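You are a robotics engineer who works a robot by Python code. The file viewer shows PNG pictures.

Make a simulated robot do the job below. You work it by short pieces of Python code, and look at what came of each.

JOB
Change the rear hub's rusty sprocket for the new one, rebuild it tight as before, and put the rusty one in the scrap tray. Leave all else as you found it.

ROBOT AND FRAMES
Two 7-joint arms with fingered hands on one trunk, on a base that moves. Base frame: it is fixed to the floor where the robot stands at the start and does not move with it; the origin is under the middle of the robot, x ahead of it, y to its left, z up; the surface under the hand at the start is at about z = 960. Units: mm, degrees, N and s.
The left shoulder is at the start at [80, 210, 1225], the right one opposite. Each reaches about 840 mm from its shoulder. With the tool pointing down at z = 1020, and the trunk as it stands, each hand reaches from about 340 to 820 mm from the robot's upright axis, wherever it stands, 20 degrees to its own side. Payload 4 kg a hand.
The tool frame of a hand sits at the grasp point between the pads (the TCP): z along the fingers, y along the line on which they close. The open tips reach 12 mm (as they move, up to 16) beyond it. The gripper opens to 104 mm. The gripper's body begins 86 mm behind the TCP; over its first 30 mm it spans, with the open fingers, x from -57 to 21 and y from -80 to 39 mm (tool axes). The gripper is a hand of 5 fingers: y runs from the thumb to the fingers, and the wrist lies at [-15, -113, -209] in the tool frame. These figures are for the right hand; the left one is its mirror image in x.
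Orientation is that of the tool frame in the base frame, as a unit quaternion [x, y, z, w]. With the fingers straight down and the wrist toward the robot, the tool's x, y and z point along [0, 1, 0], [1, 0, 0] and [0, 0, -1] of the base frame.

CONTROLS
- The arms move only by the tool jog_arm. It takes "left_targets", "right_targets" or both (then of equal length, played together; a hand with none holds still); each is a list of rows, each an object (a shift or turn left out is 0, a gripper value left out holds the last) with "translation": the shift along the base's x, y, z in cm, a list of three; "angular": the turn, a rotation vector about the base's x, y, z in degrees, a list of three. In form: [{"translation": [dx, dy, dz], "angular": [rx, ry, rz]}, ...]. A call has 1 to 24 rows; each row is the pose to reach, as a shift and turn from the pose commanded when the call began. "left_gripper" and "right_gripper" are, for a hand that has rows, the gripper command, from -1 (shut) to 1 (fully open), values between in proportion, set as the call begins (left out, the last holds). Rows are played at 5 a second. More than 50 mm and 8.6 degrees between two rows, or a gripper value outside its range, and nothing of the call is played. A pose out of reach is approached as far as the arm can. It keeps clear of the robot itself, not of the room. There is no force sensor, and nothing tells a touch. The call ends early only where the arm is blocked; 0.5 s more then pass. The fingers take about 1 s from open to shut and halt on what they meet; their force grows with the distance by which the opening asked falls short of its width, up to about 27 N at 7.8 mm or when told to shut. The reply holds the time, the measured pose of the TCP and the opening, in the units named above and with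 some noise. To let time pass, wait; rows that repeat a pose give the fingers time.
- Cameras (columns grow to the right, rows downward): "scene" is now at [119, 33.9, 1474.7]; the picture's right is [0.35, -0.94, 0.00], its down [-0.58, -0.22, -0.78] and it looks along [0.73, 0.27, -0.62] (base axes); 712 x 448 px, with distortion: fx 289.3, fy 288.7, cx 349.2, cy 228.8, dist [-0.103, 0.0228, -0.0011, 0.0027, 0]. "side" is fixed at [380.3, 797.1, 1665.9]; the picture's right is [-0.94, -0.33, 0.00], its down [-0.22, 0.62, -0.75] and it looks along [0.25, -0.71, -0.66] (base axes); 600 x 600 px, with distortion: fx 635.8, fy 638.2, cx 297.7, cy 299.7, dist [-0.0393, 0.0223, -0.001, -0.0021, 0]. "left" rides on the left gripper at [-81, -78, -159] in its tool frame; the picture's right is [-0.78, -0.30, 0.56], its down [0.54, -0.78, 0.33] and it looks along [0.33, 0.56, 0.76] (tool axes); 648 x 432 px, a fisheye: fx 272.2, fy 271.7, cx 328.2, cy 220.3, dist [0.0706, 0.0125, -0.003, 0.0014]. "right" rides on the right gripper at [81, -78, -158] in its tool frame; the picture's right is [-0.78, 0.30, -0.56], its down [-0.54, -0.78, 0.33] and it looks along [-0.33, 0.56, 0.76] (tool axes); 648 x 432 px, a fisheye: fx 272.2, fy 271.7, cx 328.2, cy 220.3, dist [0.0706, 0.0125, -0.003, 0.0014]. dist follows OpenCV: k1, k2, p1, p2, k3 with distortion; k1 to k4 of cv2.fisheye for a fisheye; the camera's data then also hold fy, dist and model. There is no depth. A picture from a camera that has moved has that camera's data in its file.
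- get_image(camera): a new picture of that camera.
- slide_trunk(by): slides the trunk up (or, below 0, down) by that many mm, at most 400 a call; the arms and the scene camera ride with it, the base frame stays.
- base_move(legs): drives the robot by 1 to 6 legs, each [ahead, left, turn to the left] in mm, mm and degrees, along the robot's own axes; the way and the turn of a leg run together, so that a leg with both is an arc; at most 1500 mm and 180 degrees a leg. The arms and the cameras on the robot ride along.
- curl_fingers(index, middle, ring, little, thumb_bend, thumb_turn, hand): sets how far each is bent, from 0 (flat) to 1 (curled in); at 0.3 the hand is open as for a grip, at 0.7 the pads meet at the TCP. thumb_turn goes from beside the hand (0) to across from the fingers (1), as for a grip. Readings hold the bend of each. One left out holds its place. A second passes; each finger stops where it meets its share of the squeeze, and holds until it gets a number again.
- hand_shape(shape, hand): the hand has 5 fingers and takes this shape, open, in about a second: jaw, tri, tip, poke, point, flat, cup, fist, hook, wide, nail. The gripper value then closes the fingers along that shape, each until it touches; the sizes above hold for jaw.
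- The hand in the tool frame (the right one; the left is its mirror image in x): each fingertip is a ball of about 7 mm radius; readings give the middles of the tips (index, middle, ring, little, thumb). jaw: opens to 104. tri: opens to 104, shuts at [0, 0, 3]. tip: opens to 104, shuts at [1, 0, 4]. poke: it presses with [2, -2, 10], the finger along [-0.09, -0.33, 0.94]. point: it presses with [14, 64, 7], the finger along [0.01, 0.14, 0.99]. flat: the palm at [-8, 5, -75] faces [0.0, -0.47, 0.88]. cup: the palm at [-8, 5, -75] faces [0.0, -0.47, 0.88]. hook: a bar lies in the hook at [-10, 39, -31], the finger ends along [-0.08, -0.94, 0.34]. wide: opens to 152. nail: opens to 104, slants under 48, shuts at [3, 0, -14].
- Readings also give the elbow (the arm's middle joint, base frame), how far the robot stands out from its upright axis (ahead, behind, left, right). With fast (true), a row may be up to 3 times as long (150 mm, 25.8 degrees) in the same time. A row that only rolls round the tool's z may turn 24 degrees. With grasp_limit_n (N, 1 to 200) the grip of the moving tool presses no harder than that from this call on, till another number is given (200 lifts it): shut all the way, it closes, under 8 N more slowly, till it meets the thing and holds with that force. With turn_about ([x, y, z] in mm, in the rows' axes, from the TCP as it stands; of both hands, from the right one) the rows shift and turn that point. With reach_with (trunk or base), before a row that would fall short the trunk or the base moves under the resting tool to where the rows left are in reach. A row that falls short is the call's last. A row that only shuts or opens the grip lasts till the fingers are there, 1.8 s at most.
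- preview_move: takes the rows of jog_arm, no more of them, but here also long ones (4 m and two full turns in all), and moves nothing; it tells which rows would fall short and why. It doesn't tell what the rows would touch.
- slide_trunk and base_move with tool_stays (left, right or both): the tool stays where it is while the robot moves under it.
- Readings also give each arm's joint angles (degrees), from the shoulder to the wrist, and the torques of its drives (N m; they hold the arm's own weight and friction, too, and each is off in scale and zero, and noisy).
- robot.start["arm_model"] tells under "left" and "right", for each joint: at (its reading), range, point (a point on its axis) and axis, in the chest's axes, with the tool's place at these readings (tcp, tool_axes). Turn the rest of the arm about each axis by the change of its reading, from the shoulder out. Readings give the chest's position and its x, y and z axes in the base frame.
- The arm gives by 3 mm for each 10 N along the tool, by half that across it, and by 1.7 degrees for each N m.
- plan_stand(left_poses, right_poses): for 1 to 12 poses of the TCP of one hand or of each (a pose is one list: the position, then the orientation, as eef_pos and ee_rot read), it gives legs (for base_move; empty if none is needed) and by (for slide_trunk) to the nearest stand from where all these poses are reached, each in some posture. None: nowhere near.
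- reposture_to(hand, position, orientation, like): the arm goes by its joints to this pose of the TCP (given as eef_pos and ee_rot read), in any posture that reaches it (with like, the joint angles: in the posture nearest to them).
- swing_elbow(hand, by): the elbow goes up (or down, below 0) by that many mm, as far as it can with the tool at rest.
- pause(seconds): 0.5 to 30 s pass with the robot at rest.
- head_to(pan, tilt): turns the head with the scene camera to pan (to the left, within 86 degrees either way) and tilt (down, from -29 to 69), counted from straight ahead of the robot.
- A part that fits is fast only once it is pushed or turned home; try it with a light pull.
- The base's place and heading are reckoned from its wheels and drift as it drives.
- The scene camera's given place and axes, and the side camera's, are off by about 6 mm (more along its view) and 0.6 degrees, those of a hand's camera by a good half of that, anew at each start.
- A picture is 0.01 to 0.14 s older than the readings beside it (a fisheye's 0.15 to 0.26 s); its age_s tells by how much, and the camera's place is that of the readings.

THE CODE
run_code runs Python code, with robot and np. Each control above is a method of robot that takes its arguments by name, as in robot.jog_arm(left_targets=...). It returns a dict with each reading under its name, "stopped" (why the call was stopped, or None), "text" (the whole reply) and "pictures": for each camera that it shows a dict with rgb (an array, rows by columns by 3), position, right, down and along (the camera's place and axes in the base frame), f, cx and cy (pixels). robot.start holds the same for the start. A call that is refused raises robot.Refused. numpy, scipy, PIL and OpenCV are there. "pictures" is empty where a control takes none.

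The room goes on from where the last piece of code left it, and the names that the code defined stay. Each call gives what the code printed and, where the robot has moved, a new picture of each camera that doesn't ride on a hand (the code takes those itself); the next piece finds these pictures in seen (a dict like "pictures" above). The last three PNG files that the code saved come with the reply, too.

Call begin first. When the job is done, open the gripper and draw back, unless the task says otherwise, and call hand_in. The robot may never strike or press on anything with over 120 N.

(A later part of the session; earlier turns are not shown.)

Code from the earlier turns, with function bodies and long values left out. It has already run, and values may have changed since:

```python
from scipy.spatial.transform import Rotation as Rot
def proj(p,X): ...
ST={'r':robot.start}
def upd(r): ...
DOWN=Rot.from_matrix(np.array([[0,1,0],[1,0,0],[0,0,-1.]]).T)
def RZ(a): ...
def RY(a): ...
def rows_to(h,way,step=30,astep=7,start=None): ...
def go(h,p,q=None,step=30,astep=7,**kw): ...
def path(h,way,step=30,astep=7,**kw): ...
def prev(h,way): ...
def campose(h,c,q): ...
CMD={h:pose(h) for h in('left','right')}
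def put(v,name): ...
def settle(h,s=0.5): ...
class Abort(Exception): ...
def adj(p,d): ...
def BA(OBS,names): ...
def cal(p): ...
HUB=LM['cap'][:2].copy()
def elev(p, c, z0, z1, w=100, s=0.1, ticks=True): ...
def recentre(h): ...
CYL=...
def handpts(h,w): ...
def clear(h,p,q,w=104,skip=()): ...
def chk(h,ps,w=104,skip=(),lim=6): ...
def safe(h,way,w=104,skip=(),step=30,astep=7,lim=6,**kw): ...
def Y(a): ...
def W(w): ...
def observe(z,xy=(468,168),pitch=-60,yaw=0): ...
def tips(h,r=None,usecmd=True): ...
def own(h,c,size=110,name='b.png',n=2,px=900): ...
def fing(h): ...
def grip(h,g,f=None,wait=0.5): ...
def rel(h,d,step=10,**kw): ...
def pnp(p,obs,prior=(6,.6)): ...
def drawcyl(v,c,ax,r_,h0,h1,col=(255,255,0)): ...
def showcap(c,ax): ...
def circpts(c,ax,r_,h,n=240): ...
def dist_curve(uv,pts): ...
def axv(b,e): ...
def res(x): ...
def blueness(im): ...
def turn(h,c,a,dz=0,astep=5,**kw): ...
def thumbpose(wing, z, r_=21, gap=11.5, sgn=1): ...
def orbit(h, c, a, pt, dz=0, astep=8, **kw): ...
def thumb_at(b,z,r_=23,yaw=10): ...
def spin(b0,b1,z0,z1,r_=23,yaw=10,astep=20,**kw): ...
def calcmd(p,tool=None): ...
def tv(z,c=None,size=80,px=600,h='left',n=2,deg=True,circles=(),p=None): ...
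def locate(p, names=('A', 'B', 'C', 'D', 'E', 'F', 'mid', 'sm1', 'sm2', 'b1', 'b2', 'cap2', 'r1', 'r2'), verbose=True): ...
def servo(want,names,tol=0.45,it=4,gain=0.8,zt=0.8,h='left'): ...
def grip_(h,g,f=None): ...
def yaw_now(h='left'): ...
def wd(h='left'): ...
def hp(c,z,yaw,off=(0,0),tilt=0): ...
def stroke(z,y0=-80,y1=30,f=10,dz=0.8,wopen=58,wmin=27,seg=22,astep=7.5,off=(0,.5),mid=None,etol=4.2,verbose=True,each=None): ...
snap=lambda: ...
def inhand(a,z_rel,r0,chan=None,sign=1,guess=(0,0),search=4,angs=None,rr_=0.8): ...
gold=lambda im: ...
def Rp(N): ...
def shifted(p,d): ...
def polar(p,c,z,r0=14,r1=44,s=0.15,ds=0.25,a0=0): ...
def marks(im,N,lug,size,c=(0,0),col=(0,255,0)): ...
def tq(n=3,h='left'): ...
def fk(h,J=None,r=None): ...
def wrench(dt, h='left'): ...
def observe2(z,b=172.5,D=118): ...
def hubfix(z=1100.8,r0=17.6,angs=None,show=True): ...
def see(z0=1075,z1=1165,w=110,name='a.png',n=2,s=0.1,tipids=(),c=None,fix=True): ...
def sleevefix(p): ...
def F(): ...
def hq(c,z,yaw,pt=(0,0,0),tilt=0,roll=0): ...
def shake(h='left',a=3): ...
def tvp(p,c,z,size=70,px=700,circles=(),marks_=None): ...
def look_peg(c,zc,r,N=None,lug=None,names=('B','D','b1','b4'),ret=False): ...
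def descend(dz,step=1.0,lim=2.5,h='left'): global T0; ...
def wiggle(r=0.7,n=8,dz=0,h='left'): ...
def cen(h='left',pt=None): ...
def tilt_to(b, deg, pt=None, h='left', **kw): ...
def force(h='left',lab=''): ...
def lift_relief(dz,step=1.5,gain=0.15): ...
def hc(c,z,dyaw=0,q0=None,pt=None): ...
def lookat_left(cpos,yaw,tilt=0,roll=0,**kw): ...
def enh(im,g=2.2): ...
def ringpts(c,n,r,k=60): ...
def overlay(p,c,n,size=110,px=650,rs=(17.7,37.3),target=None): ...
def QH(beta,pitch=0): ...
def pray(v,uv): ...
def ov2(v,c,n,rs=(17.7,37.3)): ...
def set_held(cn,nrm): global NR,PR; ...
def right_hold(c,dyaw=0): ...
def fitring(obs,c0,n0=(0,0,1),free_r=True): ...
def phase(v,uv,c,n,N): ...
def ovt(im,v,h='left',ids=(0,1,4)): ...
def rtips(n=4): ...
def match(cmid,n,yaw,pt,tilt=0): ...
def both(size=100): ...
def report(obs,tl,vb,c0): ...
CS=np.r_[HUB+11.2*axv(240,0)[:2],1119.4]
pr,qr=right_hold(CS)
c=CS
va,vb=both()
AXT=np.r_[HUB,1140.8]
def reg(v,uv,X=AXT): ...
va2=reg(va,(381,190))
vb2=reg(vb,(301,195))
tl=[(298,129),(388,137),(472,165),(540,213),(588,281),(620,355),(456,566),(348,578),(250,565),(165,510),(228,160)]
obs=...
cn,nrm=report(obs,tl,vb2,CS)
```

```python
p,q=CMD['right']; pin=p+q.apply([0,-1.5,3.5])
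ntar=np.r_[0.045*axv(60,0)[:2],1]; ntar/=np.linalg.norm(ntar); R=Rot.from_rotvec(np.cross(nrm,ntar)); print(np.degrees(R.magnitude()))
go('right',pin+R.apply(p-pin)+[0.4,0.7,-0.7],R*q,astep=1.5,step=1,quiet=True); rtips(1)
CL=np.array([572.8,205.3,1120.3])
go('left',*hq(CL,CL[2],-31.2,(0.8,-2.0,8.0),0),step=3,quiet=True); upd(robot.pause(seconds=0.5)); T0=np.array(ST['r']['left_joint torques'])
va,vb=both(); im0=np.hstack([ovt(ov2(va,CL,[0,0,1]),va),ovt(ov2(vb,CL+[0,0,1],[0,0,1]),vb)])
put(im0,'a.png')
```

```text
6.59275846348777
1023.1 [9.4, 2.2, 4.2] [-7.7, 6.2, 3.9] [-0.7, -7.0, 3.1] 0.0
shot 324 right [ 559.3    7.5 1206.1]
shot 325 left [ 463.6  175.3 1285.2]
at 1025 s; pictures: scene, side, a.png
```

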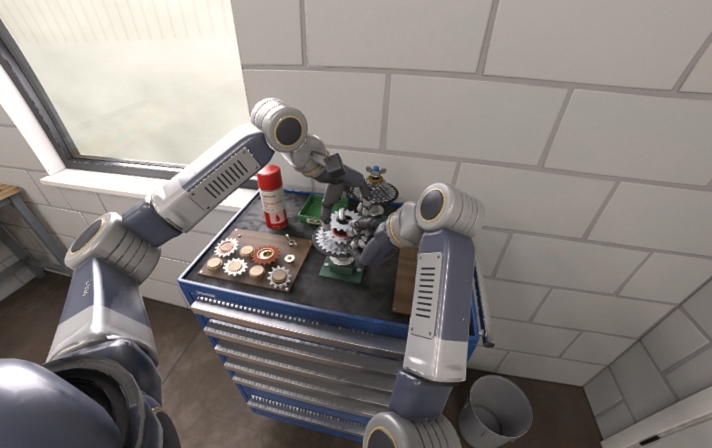

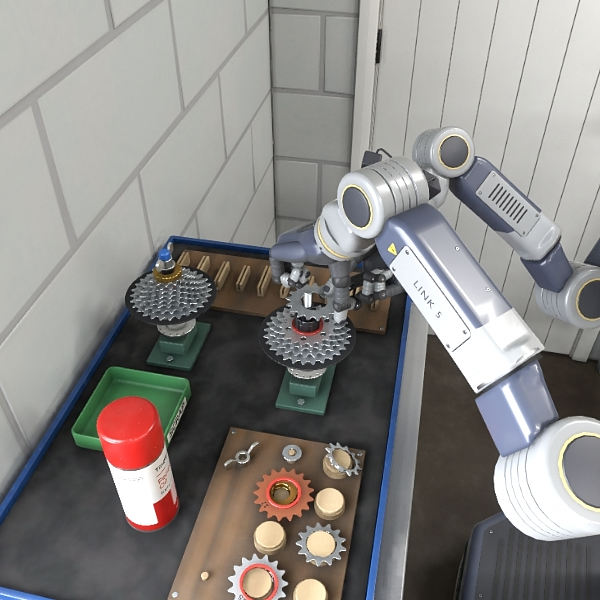

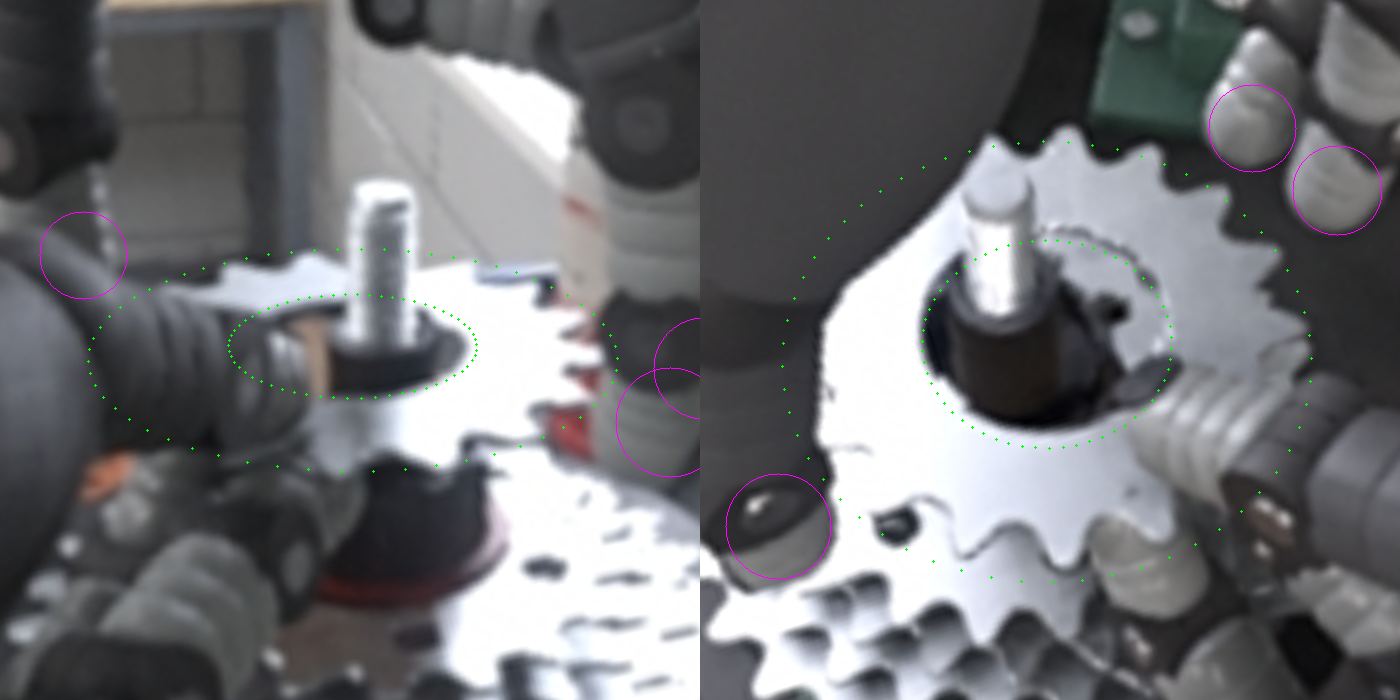

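```python
va2=reg(va,(383,192)); vb2=reg(vb,(299,188))
tl=[(288,136),(370,126),(457,147),(526,188),(580,252),(606,325),(472,542),(368,568),(262,556)]
obs=[(va2,[(226,264),(310,254),(595,345),(596,390),(540,440),(445,468),(332,474)],37.3),(va2,[(300,307),(345,396),(468,352)],17.6),(vb2,tl,37.3),(vb2,[(222,325),(365,228),(474,330),(350,428)],17.6)]
cn,nrm=report(obs,tl,vb2,CS)
put(np.hstack([ov2(va2,cn,nrm),ov2(vb2,cn,nrm)]),'a.png'); print('offset',cn[:2]-HUB, np.linalg.norm(cn[:2]-HUB))
```

```text
shift [0.2  0.46 1.02]
shift [-2.57  0.17 -1.59]
rms 0.4356552021254859 dr -4.219016025629746e-05
[ 571.83  206.1  1120.56] [-0.  0.  1.] 0.1691106943501331
bearings [  31.2   11.3  -10.2  -30.3  -52.3  -73.  -137.3 -158.6 -179.6]
gaps [np.float64(106.4), np.float64(127.6), np.float64(148.8), np.float64(169.9)]
in left: centre [ 0.99 -3.24  8.79] normal [-0. -0. -1.] tips above mid-plane [np.float64(4.5), np.float64(4.4), np.float64(6.1)]
offset [-6.13 -8.35] 10.355482167357525
at 1025 s; pictures: a.png
```

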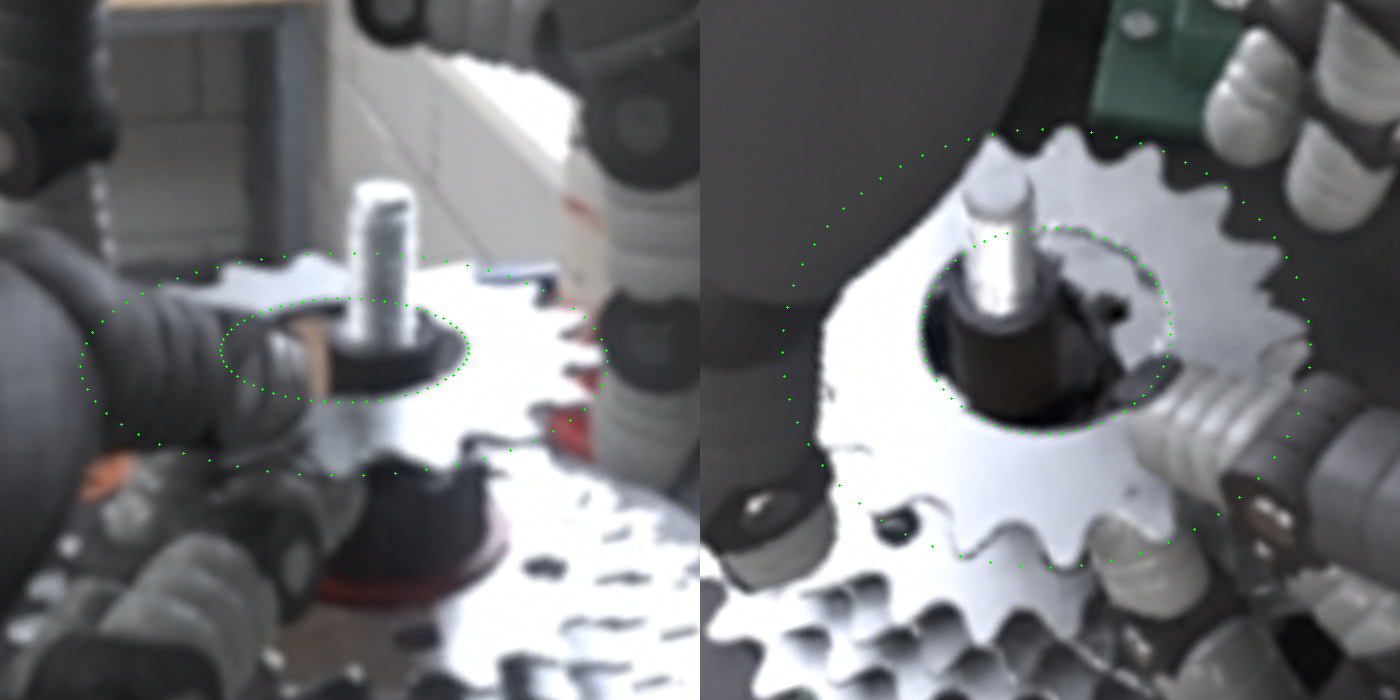

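```python
rel('right',1.2*axv(235,0),quiet=True); rel('left',0.9*axv(-31,0)+[0,0,0.6],quiet=True); upd(robot.pause(seconds=0.5)); T0=np.array(ST['r']['left_joint torques'])
grip('left',-1,12,wait=1.0); F(); fing('right')
va,vb=both(); put(np.hstack([ovt(va['rgb'].copy(),va),ovt(vb['rgb'].copy(),vb)]),'a.png')
```

```text
w 52.3 tips [[-9.3, 30.1, 4.2], [8.6, 33.1, 3.7], [25.2, -5.0, -63.6], [36.8, -6.1, -69.0], [-0.2, -36.0, 3.2]] bend [0.52, 0.5, 1.0, 1.0, 0.49, 1.0] tq [0.1, 17.37, 5.37, 1.36, 0.15, 0.24, -0.02]
F [-1.07  0.04 -5.45] M [0.   0.02 0.01]
w 0.0 tips [[8.0, 4.2, 3.9], [-8.5, 5.8, 4.0], [-26.4, -3.9, -65.7], [-36.2, -4.4, -69.8], [0.1, -6.6, 2.4]] bend [0.7, 0.7, 1.0, 1.0, 0.71, 1.0] tq [0.11, 13.76, -2.31, 5.15, 0.99, 0.89, 0.04]
shot 326 right [ 558.6    5.2 1206. ]
shot 327 left [ 464.3  174.9 1286.4]
at 1029 s; pictures: scene, side, a.png
```

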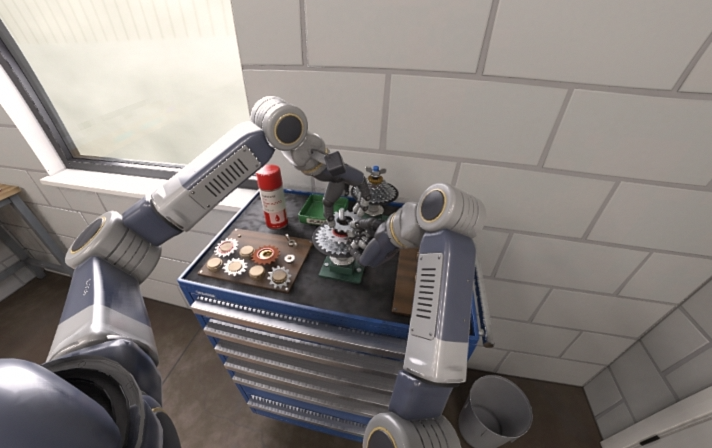

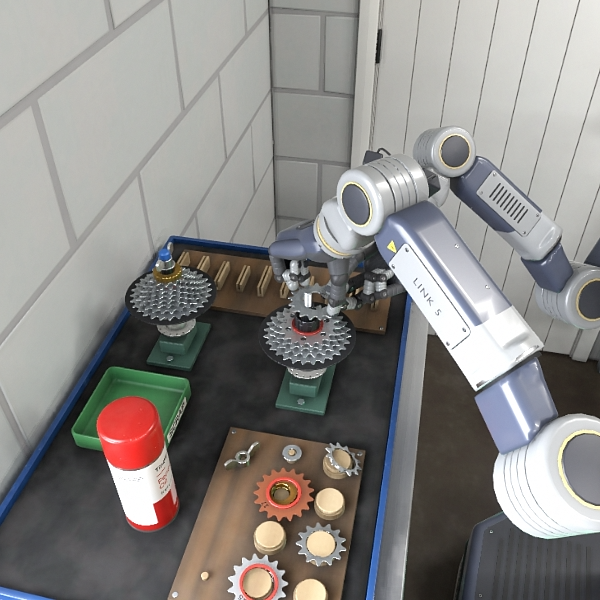

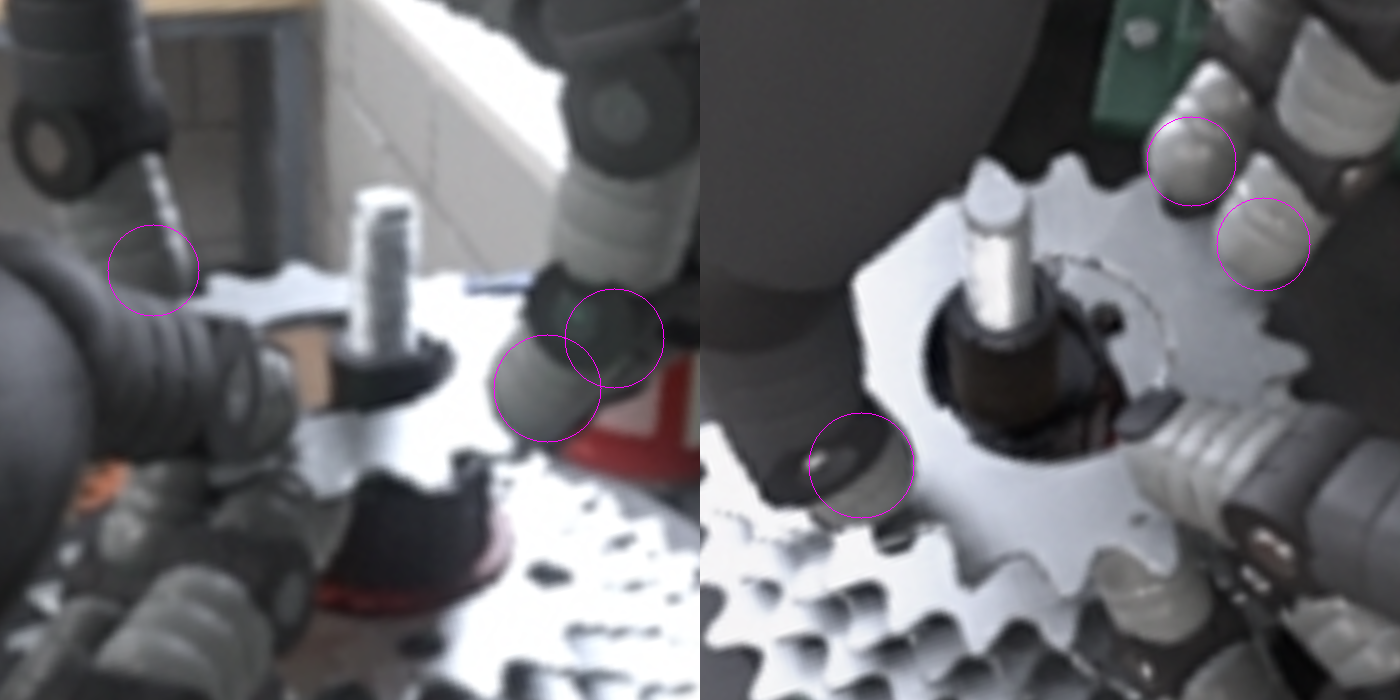

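```python
rel('left',[0,0,1.5],quiet=True); upd(robot.pause(seconds=0.5)); F(); fing('left')
grip('right',-1,3); fing('left')
grip('right',W(14),3); fing('left'); F()
va,vb=both(); put(np.hstack([ovt(va['rgb'].copy(),va),ovt(vb['rgb'].copy(),vb)]),'a.png')
```

```text
F [-0.39  0.69 -0.51] M [ 0.05 -0.01 -0.03]
w 52.3 tips [[-9.3, 30.1, 4.2], [8.6, 33.1, 3.7], [24.8, -5.4, -65.0], [37.5, -6.1, -69.6], [-0.2, -36.0, 3.2]] bend [0.52, 0.5, 1.0, 1.0, 0.49, 1.0] tq [0.35, 18.95, 7.27, 1.43, -0.13, 0.84, -0.07]
w 0.0 tips [[9.2, 4.2, 5.1], [-7.8, 5.8, 4.5], [-24.9, -6.2, -62.7], [-37.4, -6.4, -67.9], [-1.1, -7.6, 3.1]] bend [0.68, 0.7, 1.0, 1.0, 0.7, 1.0] tq [-0.29, 13.53, -2.71, 4.7, 0.84, 0.85, 0.04]
w 52.3 tips [[-9.0, 30.4, 3.7], [8.6, 33.1, 3.7], [24.8, -5.4, -65.0], [37.5, -6.1, -69.6], [-0.2, -36.0, 3.2]] bend [0.52, 0.5, 1.0, 1.0, 0.49, 1.0] tq [0.03, 18.64, 7.12, 1.93, 0.19, 0.77, -0.01]
w 15.5 tips [[9.0, 14.4, 4.2], [-8.4, 13.7, 3.7], [-25.4, -6.6, -55.3], [-36.2, -8.1, -61.2], [-0.3, -15.4, 2.0]] bend [0.64, 0.64, 0.95, 0.96, 0.63, 1.0] tq [-0.37, 12.93, -2.74, 4.23, 0.91, 0.53, 0.11]
w 52.2 tips [[-9.0, 30.4, 3.7], [8.6, 33.1, 3.7], [24.8, -5.4, -65.0], [37.5, -6.1, -69.6], [-0.2, -36.0, 3.2]] bend [0.52, 0.5, 1.0, 1.0, 0.49, 1.0] tq [0.11, 19.32, 7.77, 1.3, 0.02, 1.05, 0.01]
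F [-0.23  0.16  0.7 ] M [0.02 0.02 0.  ]
shot 328 right [ 558.7    5.2 1206.1]
shot 329 left [ 465.1  175.1 1288.8]
at 1034 s; pictures: scene, side, a.png
```

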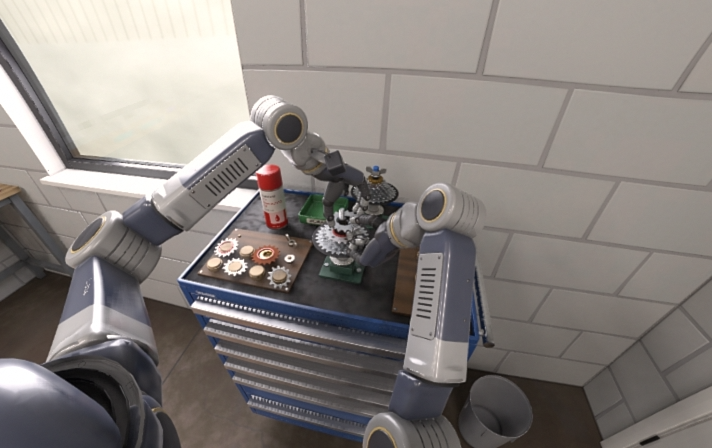

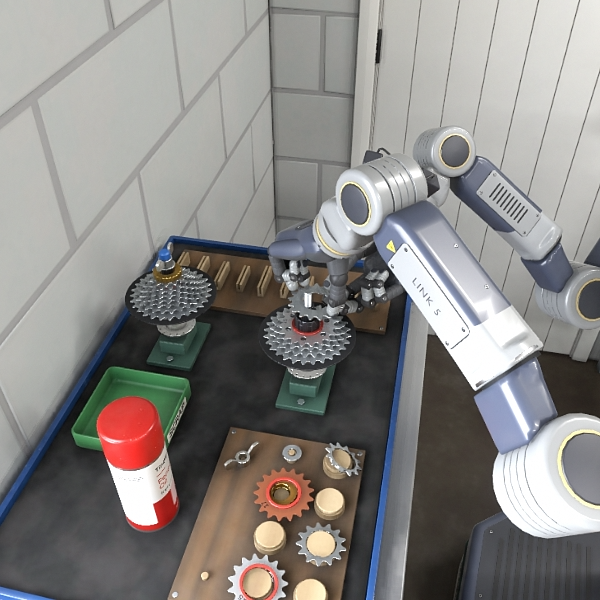

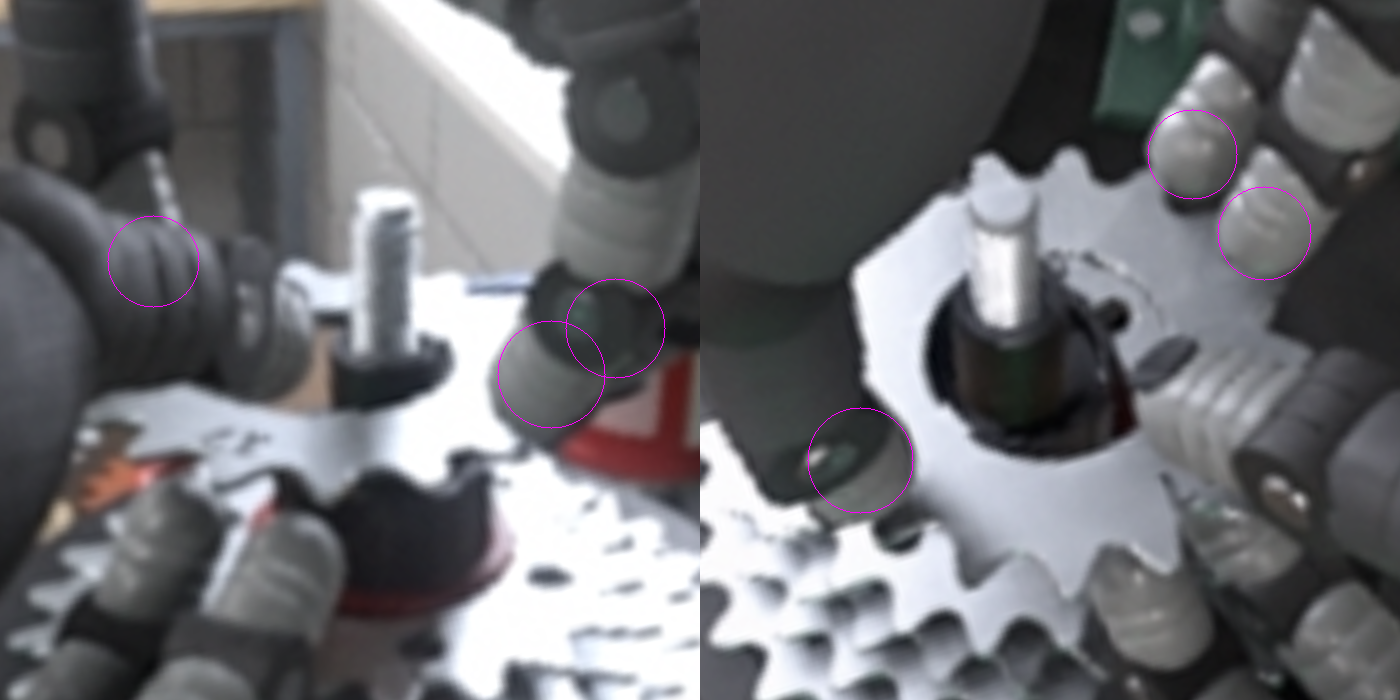

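```python
rel('right',30*axv(240,0),step=5,quiet=True); rel('right',60*axv(240,0)+[0,0,30],step=15,quiet=True); fing('left')
CYL.pop('new',None)
b_=235; cxy=HUB+118*axv(b_,0)[:2]; qo=RZ(b_-203)*RY(-60)*DOWN; po=campose('right',(cxy[0],cxy[1],1103),qo); print(po)
way=[(np.array([600,40,1160.]),CMD['right'][1]),(po+[-20,-50,40],qo),(po,qo)]
prev('right',way); print(chk('right',rows_to('right',way,8,3),16,(),6))
```

```text
w 52.2 tips [[-9.0, 30.4, 3.7], [8.6, 33.1, 3.7], [24.8, -5.4, -65.0], [37.5, -6.1, -69.6], [-0.4, -37.7, 3.2]] bend [0.52, 0.5, 1.0, 1.0, 0.49, 1.0] tq [0.29, 18.65, 7.43, 1.74, -0.04, 1.16, 0.03]
[ 702.32  142.27 1091.55]
every row is in reach
right fingertips at the last pose, as now bent (base frame): [[706.0, 156.0, 1102.0], [715.0, 141.0, 1102.0], [672.0, 94.0, 1113.0], [672.0, 81.0, 1115.0], [697.0, 139.0, 1078.0]]
{'can': np.float64(273.16021080797543), 'far0': np.float64(38.68779796255031), 'far1': np.float64(45.017713744980156), 'far2': np.float64(57.789218709145146), 'hub0': np.float64(35.411355449950726), 'hub1': np.float64(45.08214556237381), 'hub2': np.float64(61.99999999999996), 'pegA': np.float64(205.74124480755762), 'pegB': np.float64(257.11445351932184), 'pegC': np.float64(310.82490833911385), 'pegD': np.float64(365.88646423727033), 'pegE': np.float64(317.72669775981484), 'pegF': np.float64(371.4700613770159), 'pegmid': np.float64(277.5187695791181), 'pegstep': np.float64(225.02570546389262), 'nut': np.float64(230.17782961414392), 'washer': np.float64(220.68511572349837), 'ring': np.float64(264.2313491666778), 's1': np.float64(187.22379939044686), 's2': np.float64(300.72278394247803), 's3': np.float64(355.51453841482805), 'rusty': np.float64(246.02064925872685), 'wall': np.float64(161.67988829099227)}
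at 1037 s; pictures: scene, side
```

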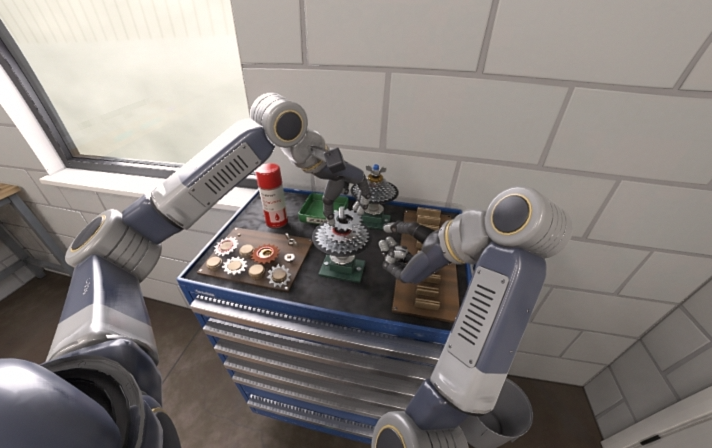

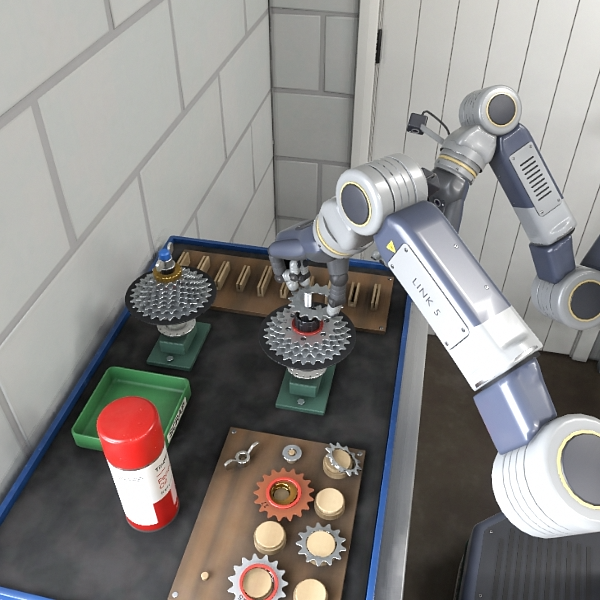

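```python
path('right',way,step=20,astep=6); settle('right')
PT=np.array([0.8,-3.0,10.0])
rel('left',[0,0,1.5],quiet=True)
go('left',*hq(HUB+[1.5,0],1122,-25,PT,0),step=2,astep=2,quiet=True)
go('left',*hq(HUB+[1.5,0],1106,-25,PT,0),step=2,quiet=True); upd(robot.pause(seconds=0.5)); fing('left')
im=see(1078,1128,100,'a.png',n=3,tipids=(0,1,4))
put(tv(1107,size=90,px=900,circles=(17.7,37.3),n=3),'b.png')
```

```text
right t 1045.5 pos [ 702.3  143.3 1091.2] err [-0.02  1.03 -0.35] aerr [ 0.03 -0.03  0.14] w 15.5 J [-12.5, 46.7, -26.6, 62.9, -9.6, -9.4, 28.4] stopped None
w 52.2 tips [[-9.0, 30.4, 3.7], [8.6, 33.1, 3.7], [24.8, -5.4, -65.0], [37.5, -6.1, -69.6], [-0.4, -37.7, 3.2]] bend [0.52, 0.5, 1.0, 1.0, 0.49, 1.0] tq [0.19, 19.67, 8.02, 1.49, -0.08, 1.09, 0.0]
shot 330 right [ 509.9  117.7 1101.7]
shot 331 left [ 475.4  173.  1273.3]
at 1051 s; pictures: scene, side, a.png, b.png
```

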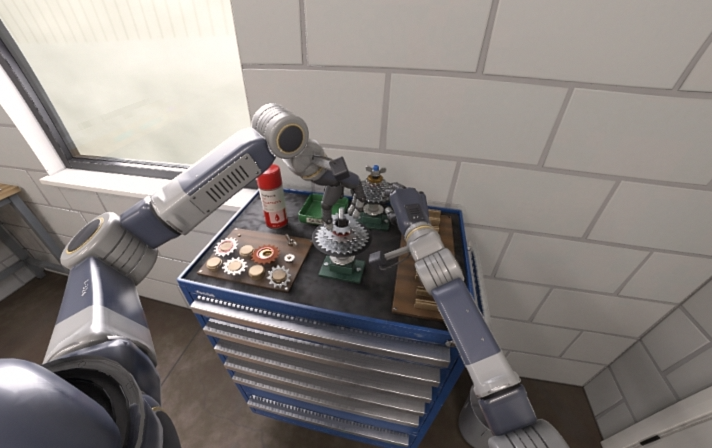

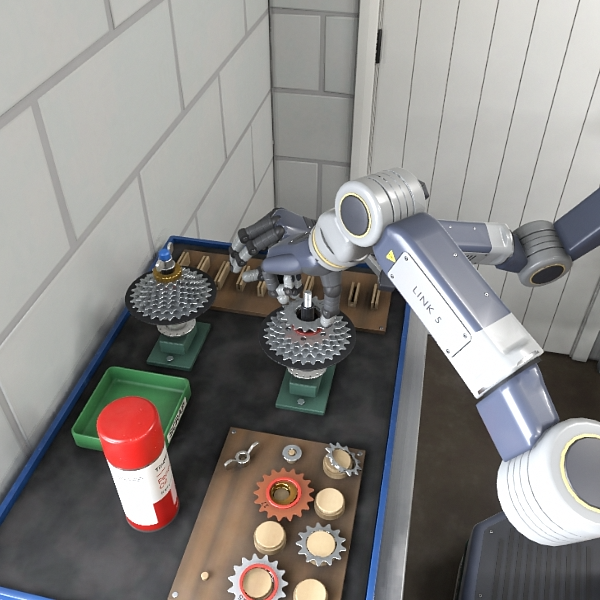

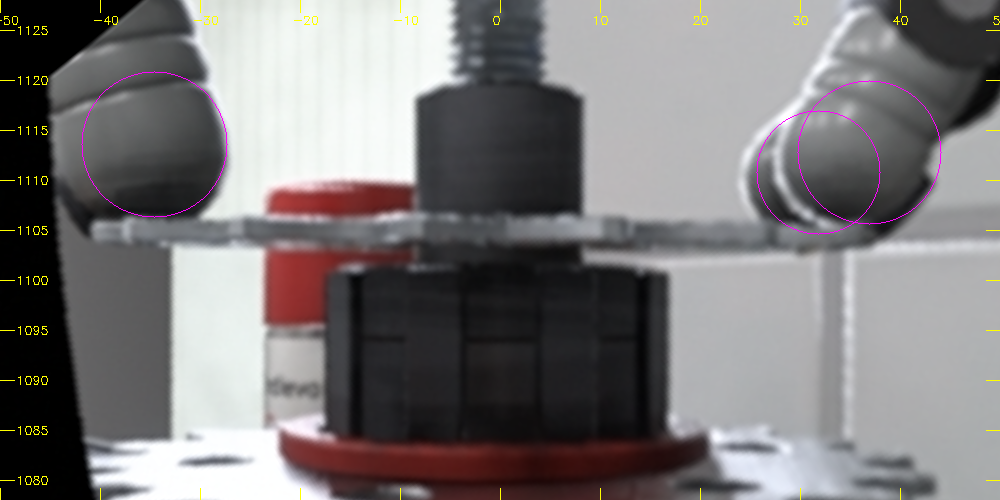

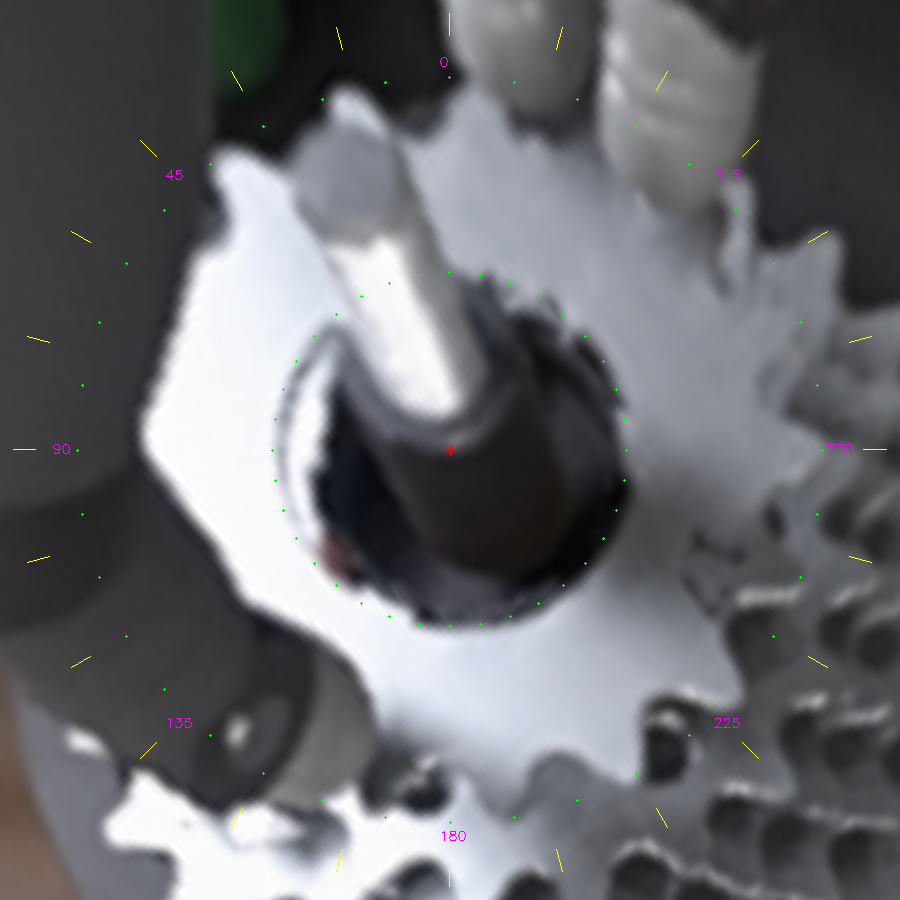

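```python
PT=np.array([0.8,-3.0,11.2])
turn('left',cen(),1.0,quiet=True); tilt_to(157,4); rel('left',0.5*axv(157,0),quiet=True); upd(robot.pause(seconds=0.5)); T0=np.array(ST['r']['left_joint torques']); print(cen())
hit=descend(5.6,0.7,1.5)
ims=[see(1088,1116,100,None,n=3)]
for k in range(5):
    rel('left',0.7*axv(337,0),quiet=True); f=force()
    if f@axv(337,0)>2.5: break
ims.append(see(1088,1116,100,None,n=3)); put(np.vstack(ims),'a.png')
```

```text
[ 579.    214.64 1104.8 ]
z 1115.5 F [ 0.34 -0.18 -0.75] w 52.2
z 1114.8 F [-0.51  0.1   0.33] w 52.2
z 1114.1 F [ 0.08  0.18 -0.28] w 52.2
z 1113.4 F [-0.   -0.   -0.59] w 52.2
z 1112.7 F [ 0.    0.26 -2.05] w 52.2
shot 332 right [ 509.8  117.7 1101.7]
 c [ 579.65  214.37 1101.3 ] F [ 0.67  0.51 -1.77] w 52.2
 c [ 580.29  214.1  1101.3 ] F [-0.77 -0.12 -3.46] w 52.2
 c [ 580.93  213.82 1101.3 ] F [ 0.46 -0.79 -1.12] w 52.2
 c [ 581.58  213.55 1101.3 ] F [ 1.43 -0.64 -2.58] w 52.0
 c [ 582.22  213.28 1101.3 ] F [ 3.16 -1.34 -1.04] w 51.8
shot 333 right [ 509.5  117.9 1101.9]
at 1062 s; pictures: scene, side, a.png
```

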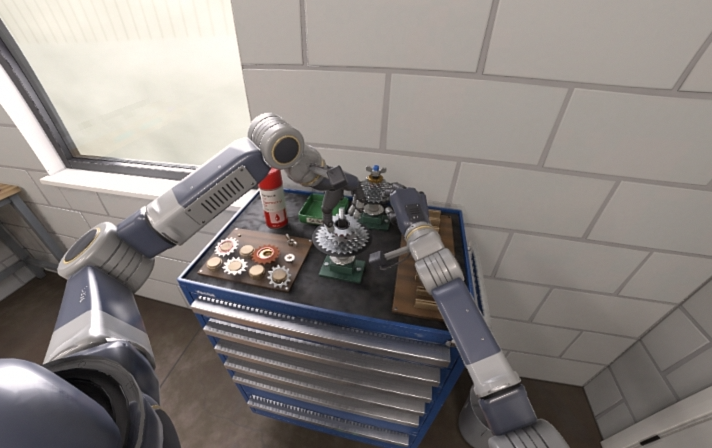

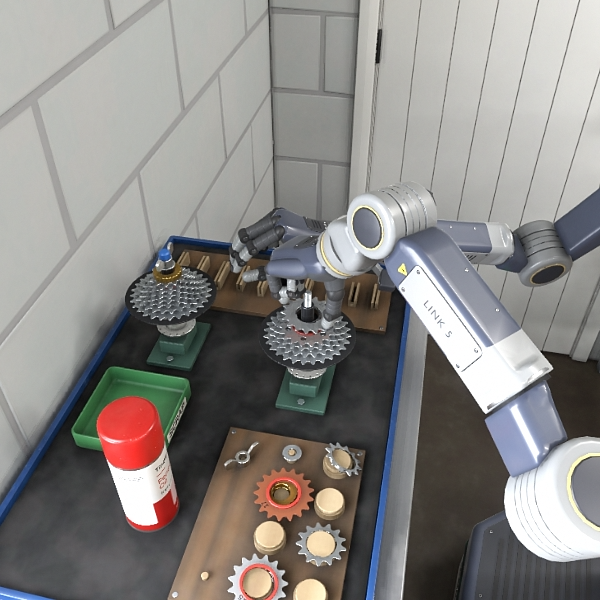

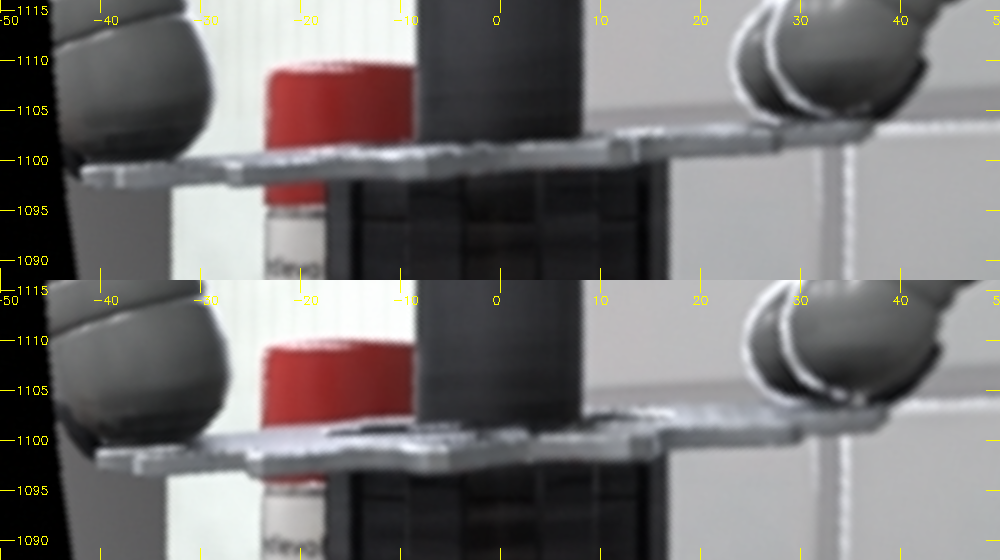

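```python
rel('left',0.4*axv(157,0),quiet=True)
for k in range(4):
    rel('left',0.6*axv(50,0)+[0,0,-0.15],quiet=True); f=force()
    if f@axv(50,0)>2.5: break
ims=[see(1088,1116,100,None,n=3)]
hit=descend(2.8,0.7,3.0)
ims.append(see(1088,1116,100,None,n=3)); put(np.vstack(ims),'a.png')
put(tv(cen()[2]+2,size=70,px=900,circles=(17.7,),n=3),'b.png')
```

```text
c [ 582.24  213.89 1101.15] F [ 1.32  0.12 -1.01] w 51.8
 c [ 582.63  214.35 1101.  ] F [ 2.59 -1.08 -0.79] w 50.6
 c [ 583.01  214.81 1100.85] F [ 2.29 -0.3  -0.52] w 50.4
 c [ 583.4   215.27 1100.7 ] F [ 4.5  -0.4  -1.06] w 50.5
shot 334 right [ 509.4  117.8 1101.9]
z 1111.4 F [ 3.5  -0.23 -1.17] w 50.5
z 1110.7 F [ 3.07 -0.41 -1.26] w 50.5
z 1110.0 F [ 2.97 -0.11 -1.3 ] w 50.5
z 1109.3 F [ 5.07 -0.29 -1.49] w 50.5
shot 335 right [ 508.9  117.6 1102.5]
shot 336 left [ 469.   175.3 1261. ]
at 1070 s; pictures: scene, side, a.png, b.png
```

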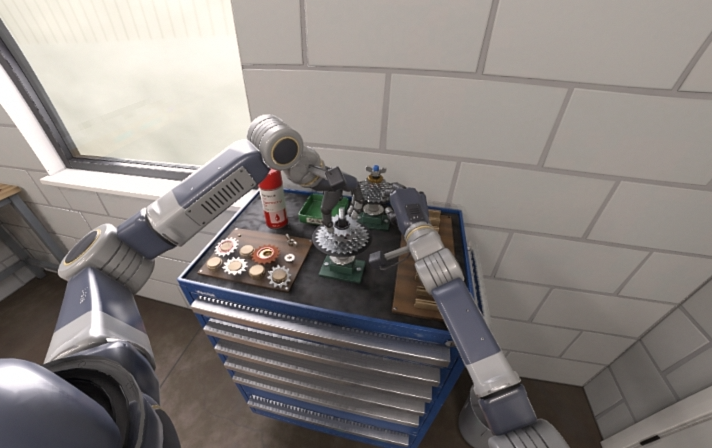

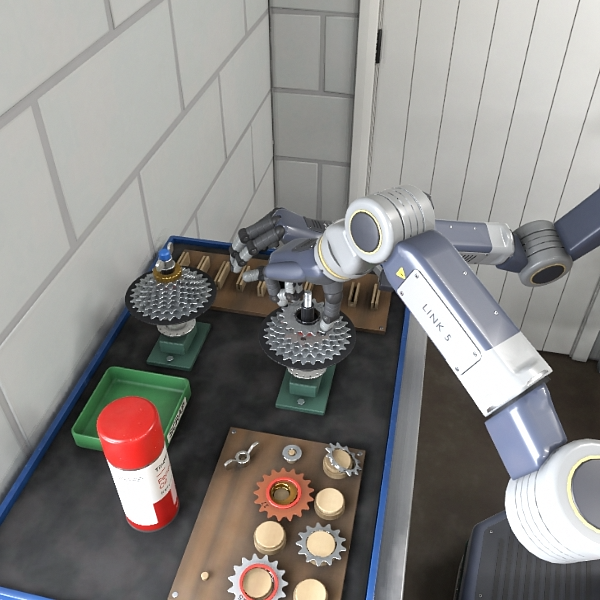

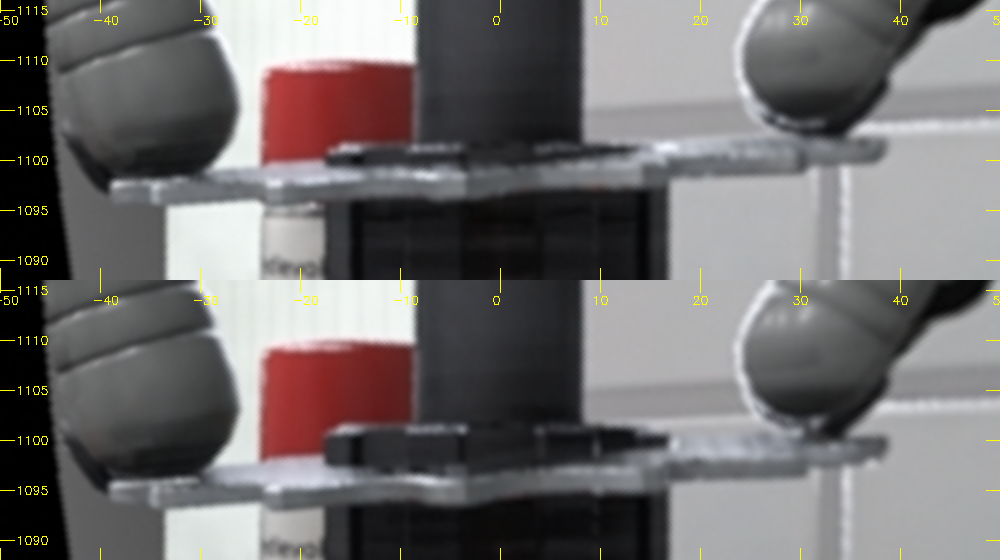

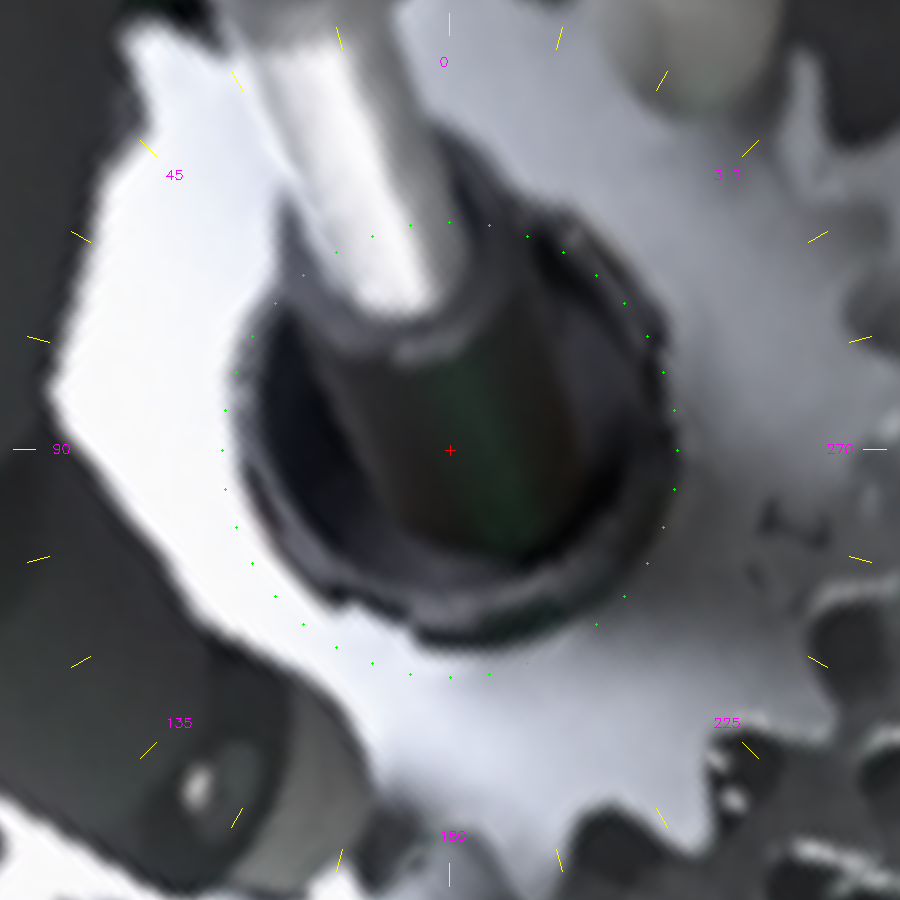

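```python
rel('left',[-1.3,0,0],quiet=True); tilt_to(157,-3.3); force(); fing('left')
W0=wd()
try: lift_relief(-10.5,1.5,0.2)
except Abort as e: print(e)
put(see(1076,1110,100,None,n=3),'a.png')
```

```text
c [ 582.1   215.27 1097.9 ] F [ 1.13 -0.16  1.12] w 50.3
w 50.3 tips [[-9.5, 25.1, 3.2], [8.0, 32.9, 3.8], [24.9, -3.1, -65.1], [37.4, -5.0, -71.1], [-1.2, -36.4, 2.8]] bend [0.57, 0.5, 1.0, 1.0, 0.49, 1.0] tq [0.06, 19.15, 8.63, 1.65, -0.25, 1.63, 0.0]
F [ 1.13 -0.16  1.12] M [-0.02 -0.04 -0.04]
p [ 584.39  213.37 1107.64] F [ 2.12 -0.41 -0.88] w 50.3
p [ 583.96  213.37 1106.14] F [ 2.33 -0.4  -0.41] w 50.1
p [ 583.5   213.37 1104.64] F [-0.44 -1.26 -0.19] w 49.6
p [ 583.5   213.63 1103.14] F [ 0.16 -0.82  0.28] w 49.6
p [ 583.5   213.63 1101.64] F [ 0.01  0.63 -0.42] w 49.6
p [ 583.5   213.63 1100.14] F [ 1.95  0.04 -0.5 ] w 49.6
p [ 583.11  213.63 1098.64] F [-0.46 -0.88 -1.6 ] w 49.6
shot 337 right [ 509.4  117.6 1102.3]
at 1079 s; pictures: scene, side, a.png
```

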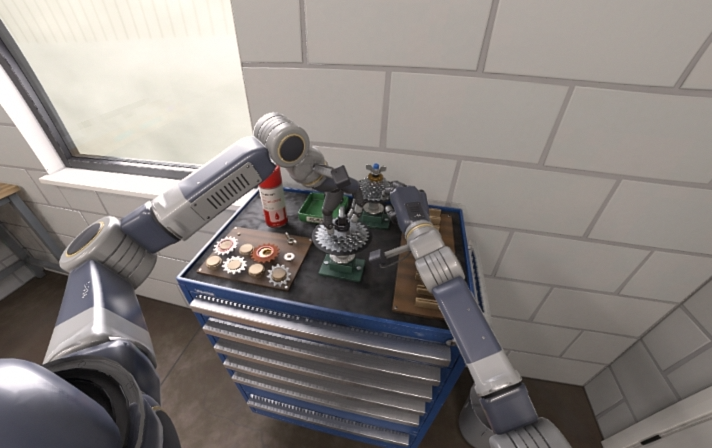

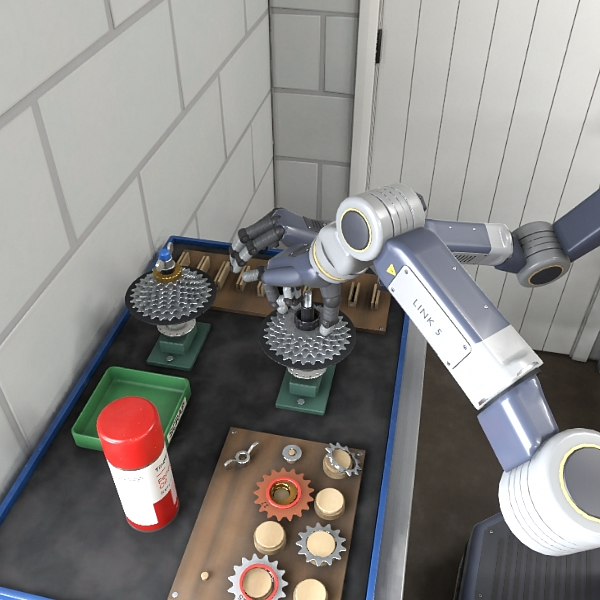

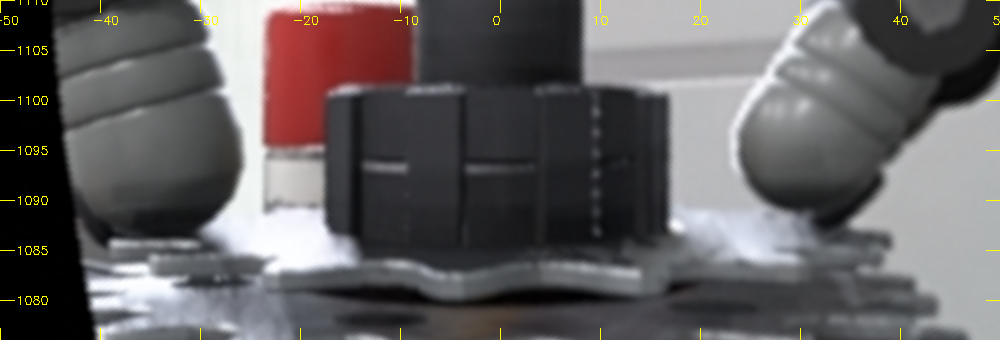

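```python
hit=descend(2.8,0.7,3.0)
grip('left',-1,4); grip('left',W(70),4); rel('left',[0,0,20],step=5,quiet=True); upd(robot.pause(seconds=0.5))
put(see(1070,1110,100,None,n=3),'a.png')
put(tv(1086.2,size=100,px=900,circles=(17.7,37.3),n=3),'b.png')
```

```text
z 1097.9 F [-0.17  0.26 -4.1 ] w 49.6
w 53.4 tips [[-8.3, 28.9, 3.3], [8.6, 33.1, 3.4], [24.5, -5.4, -64.9], [36.9, -6.3, -68.9], [-0.4, -36.2, 4.1]] bend [0.53, 0.5, 1.0, 1.0, 0.47, 1.0] tq [0.15, 17.77, 6.47, 1.57, -0.08, 0.51, -0.08]
w 70.2 tips [[-7.6, 41.8, 3.9], [7.5, 41.8, 3.9], [25.1, -6.6, -55.4], [36.0, -9.6, -62.2], [0.8, -43.2, 3.2]] bend [0.43, 0.43, 0.95, 0.96, 0.44, 0.99] tq [0.06, 19.23, 7.8, 1.56, -0.12, 1.06, 0.01]
shot 338 right [ 510.2  116.6 1102.2]
shot 339 left [ 475.2  172.2 1274.4]
at 1084 s; pictures: scene, side, a.png, b.png
```

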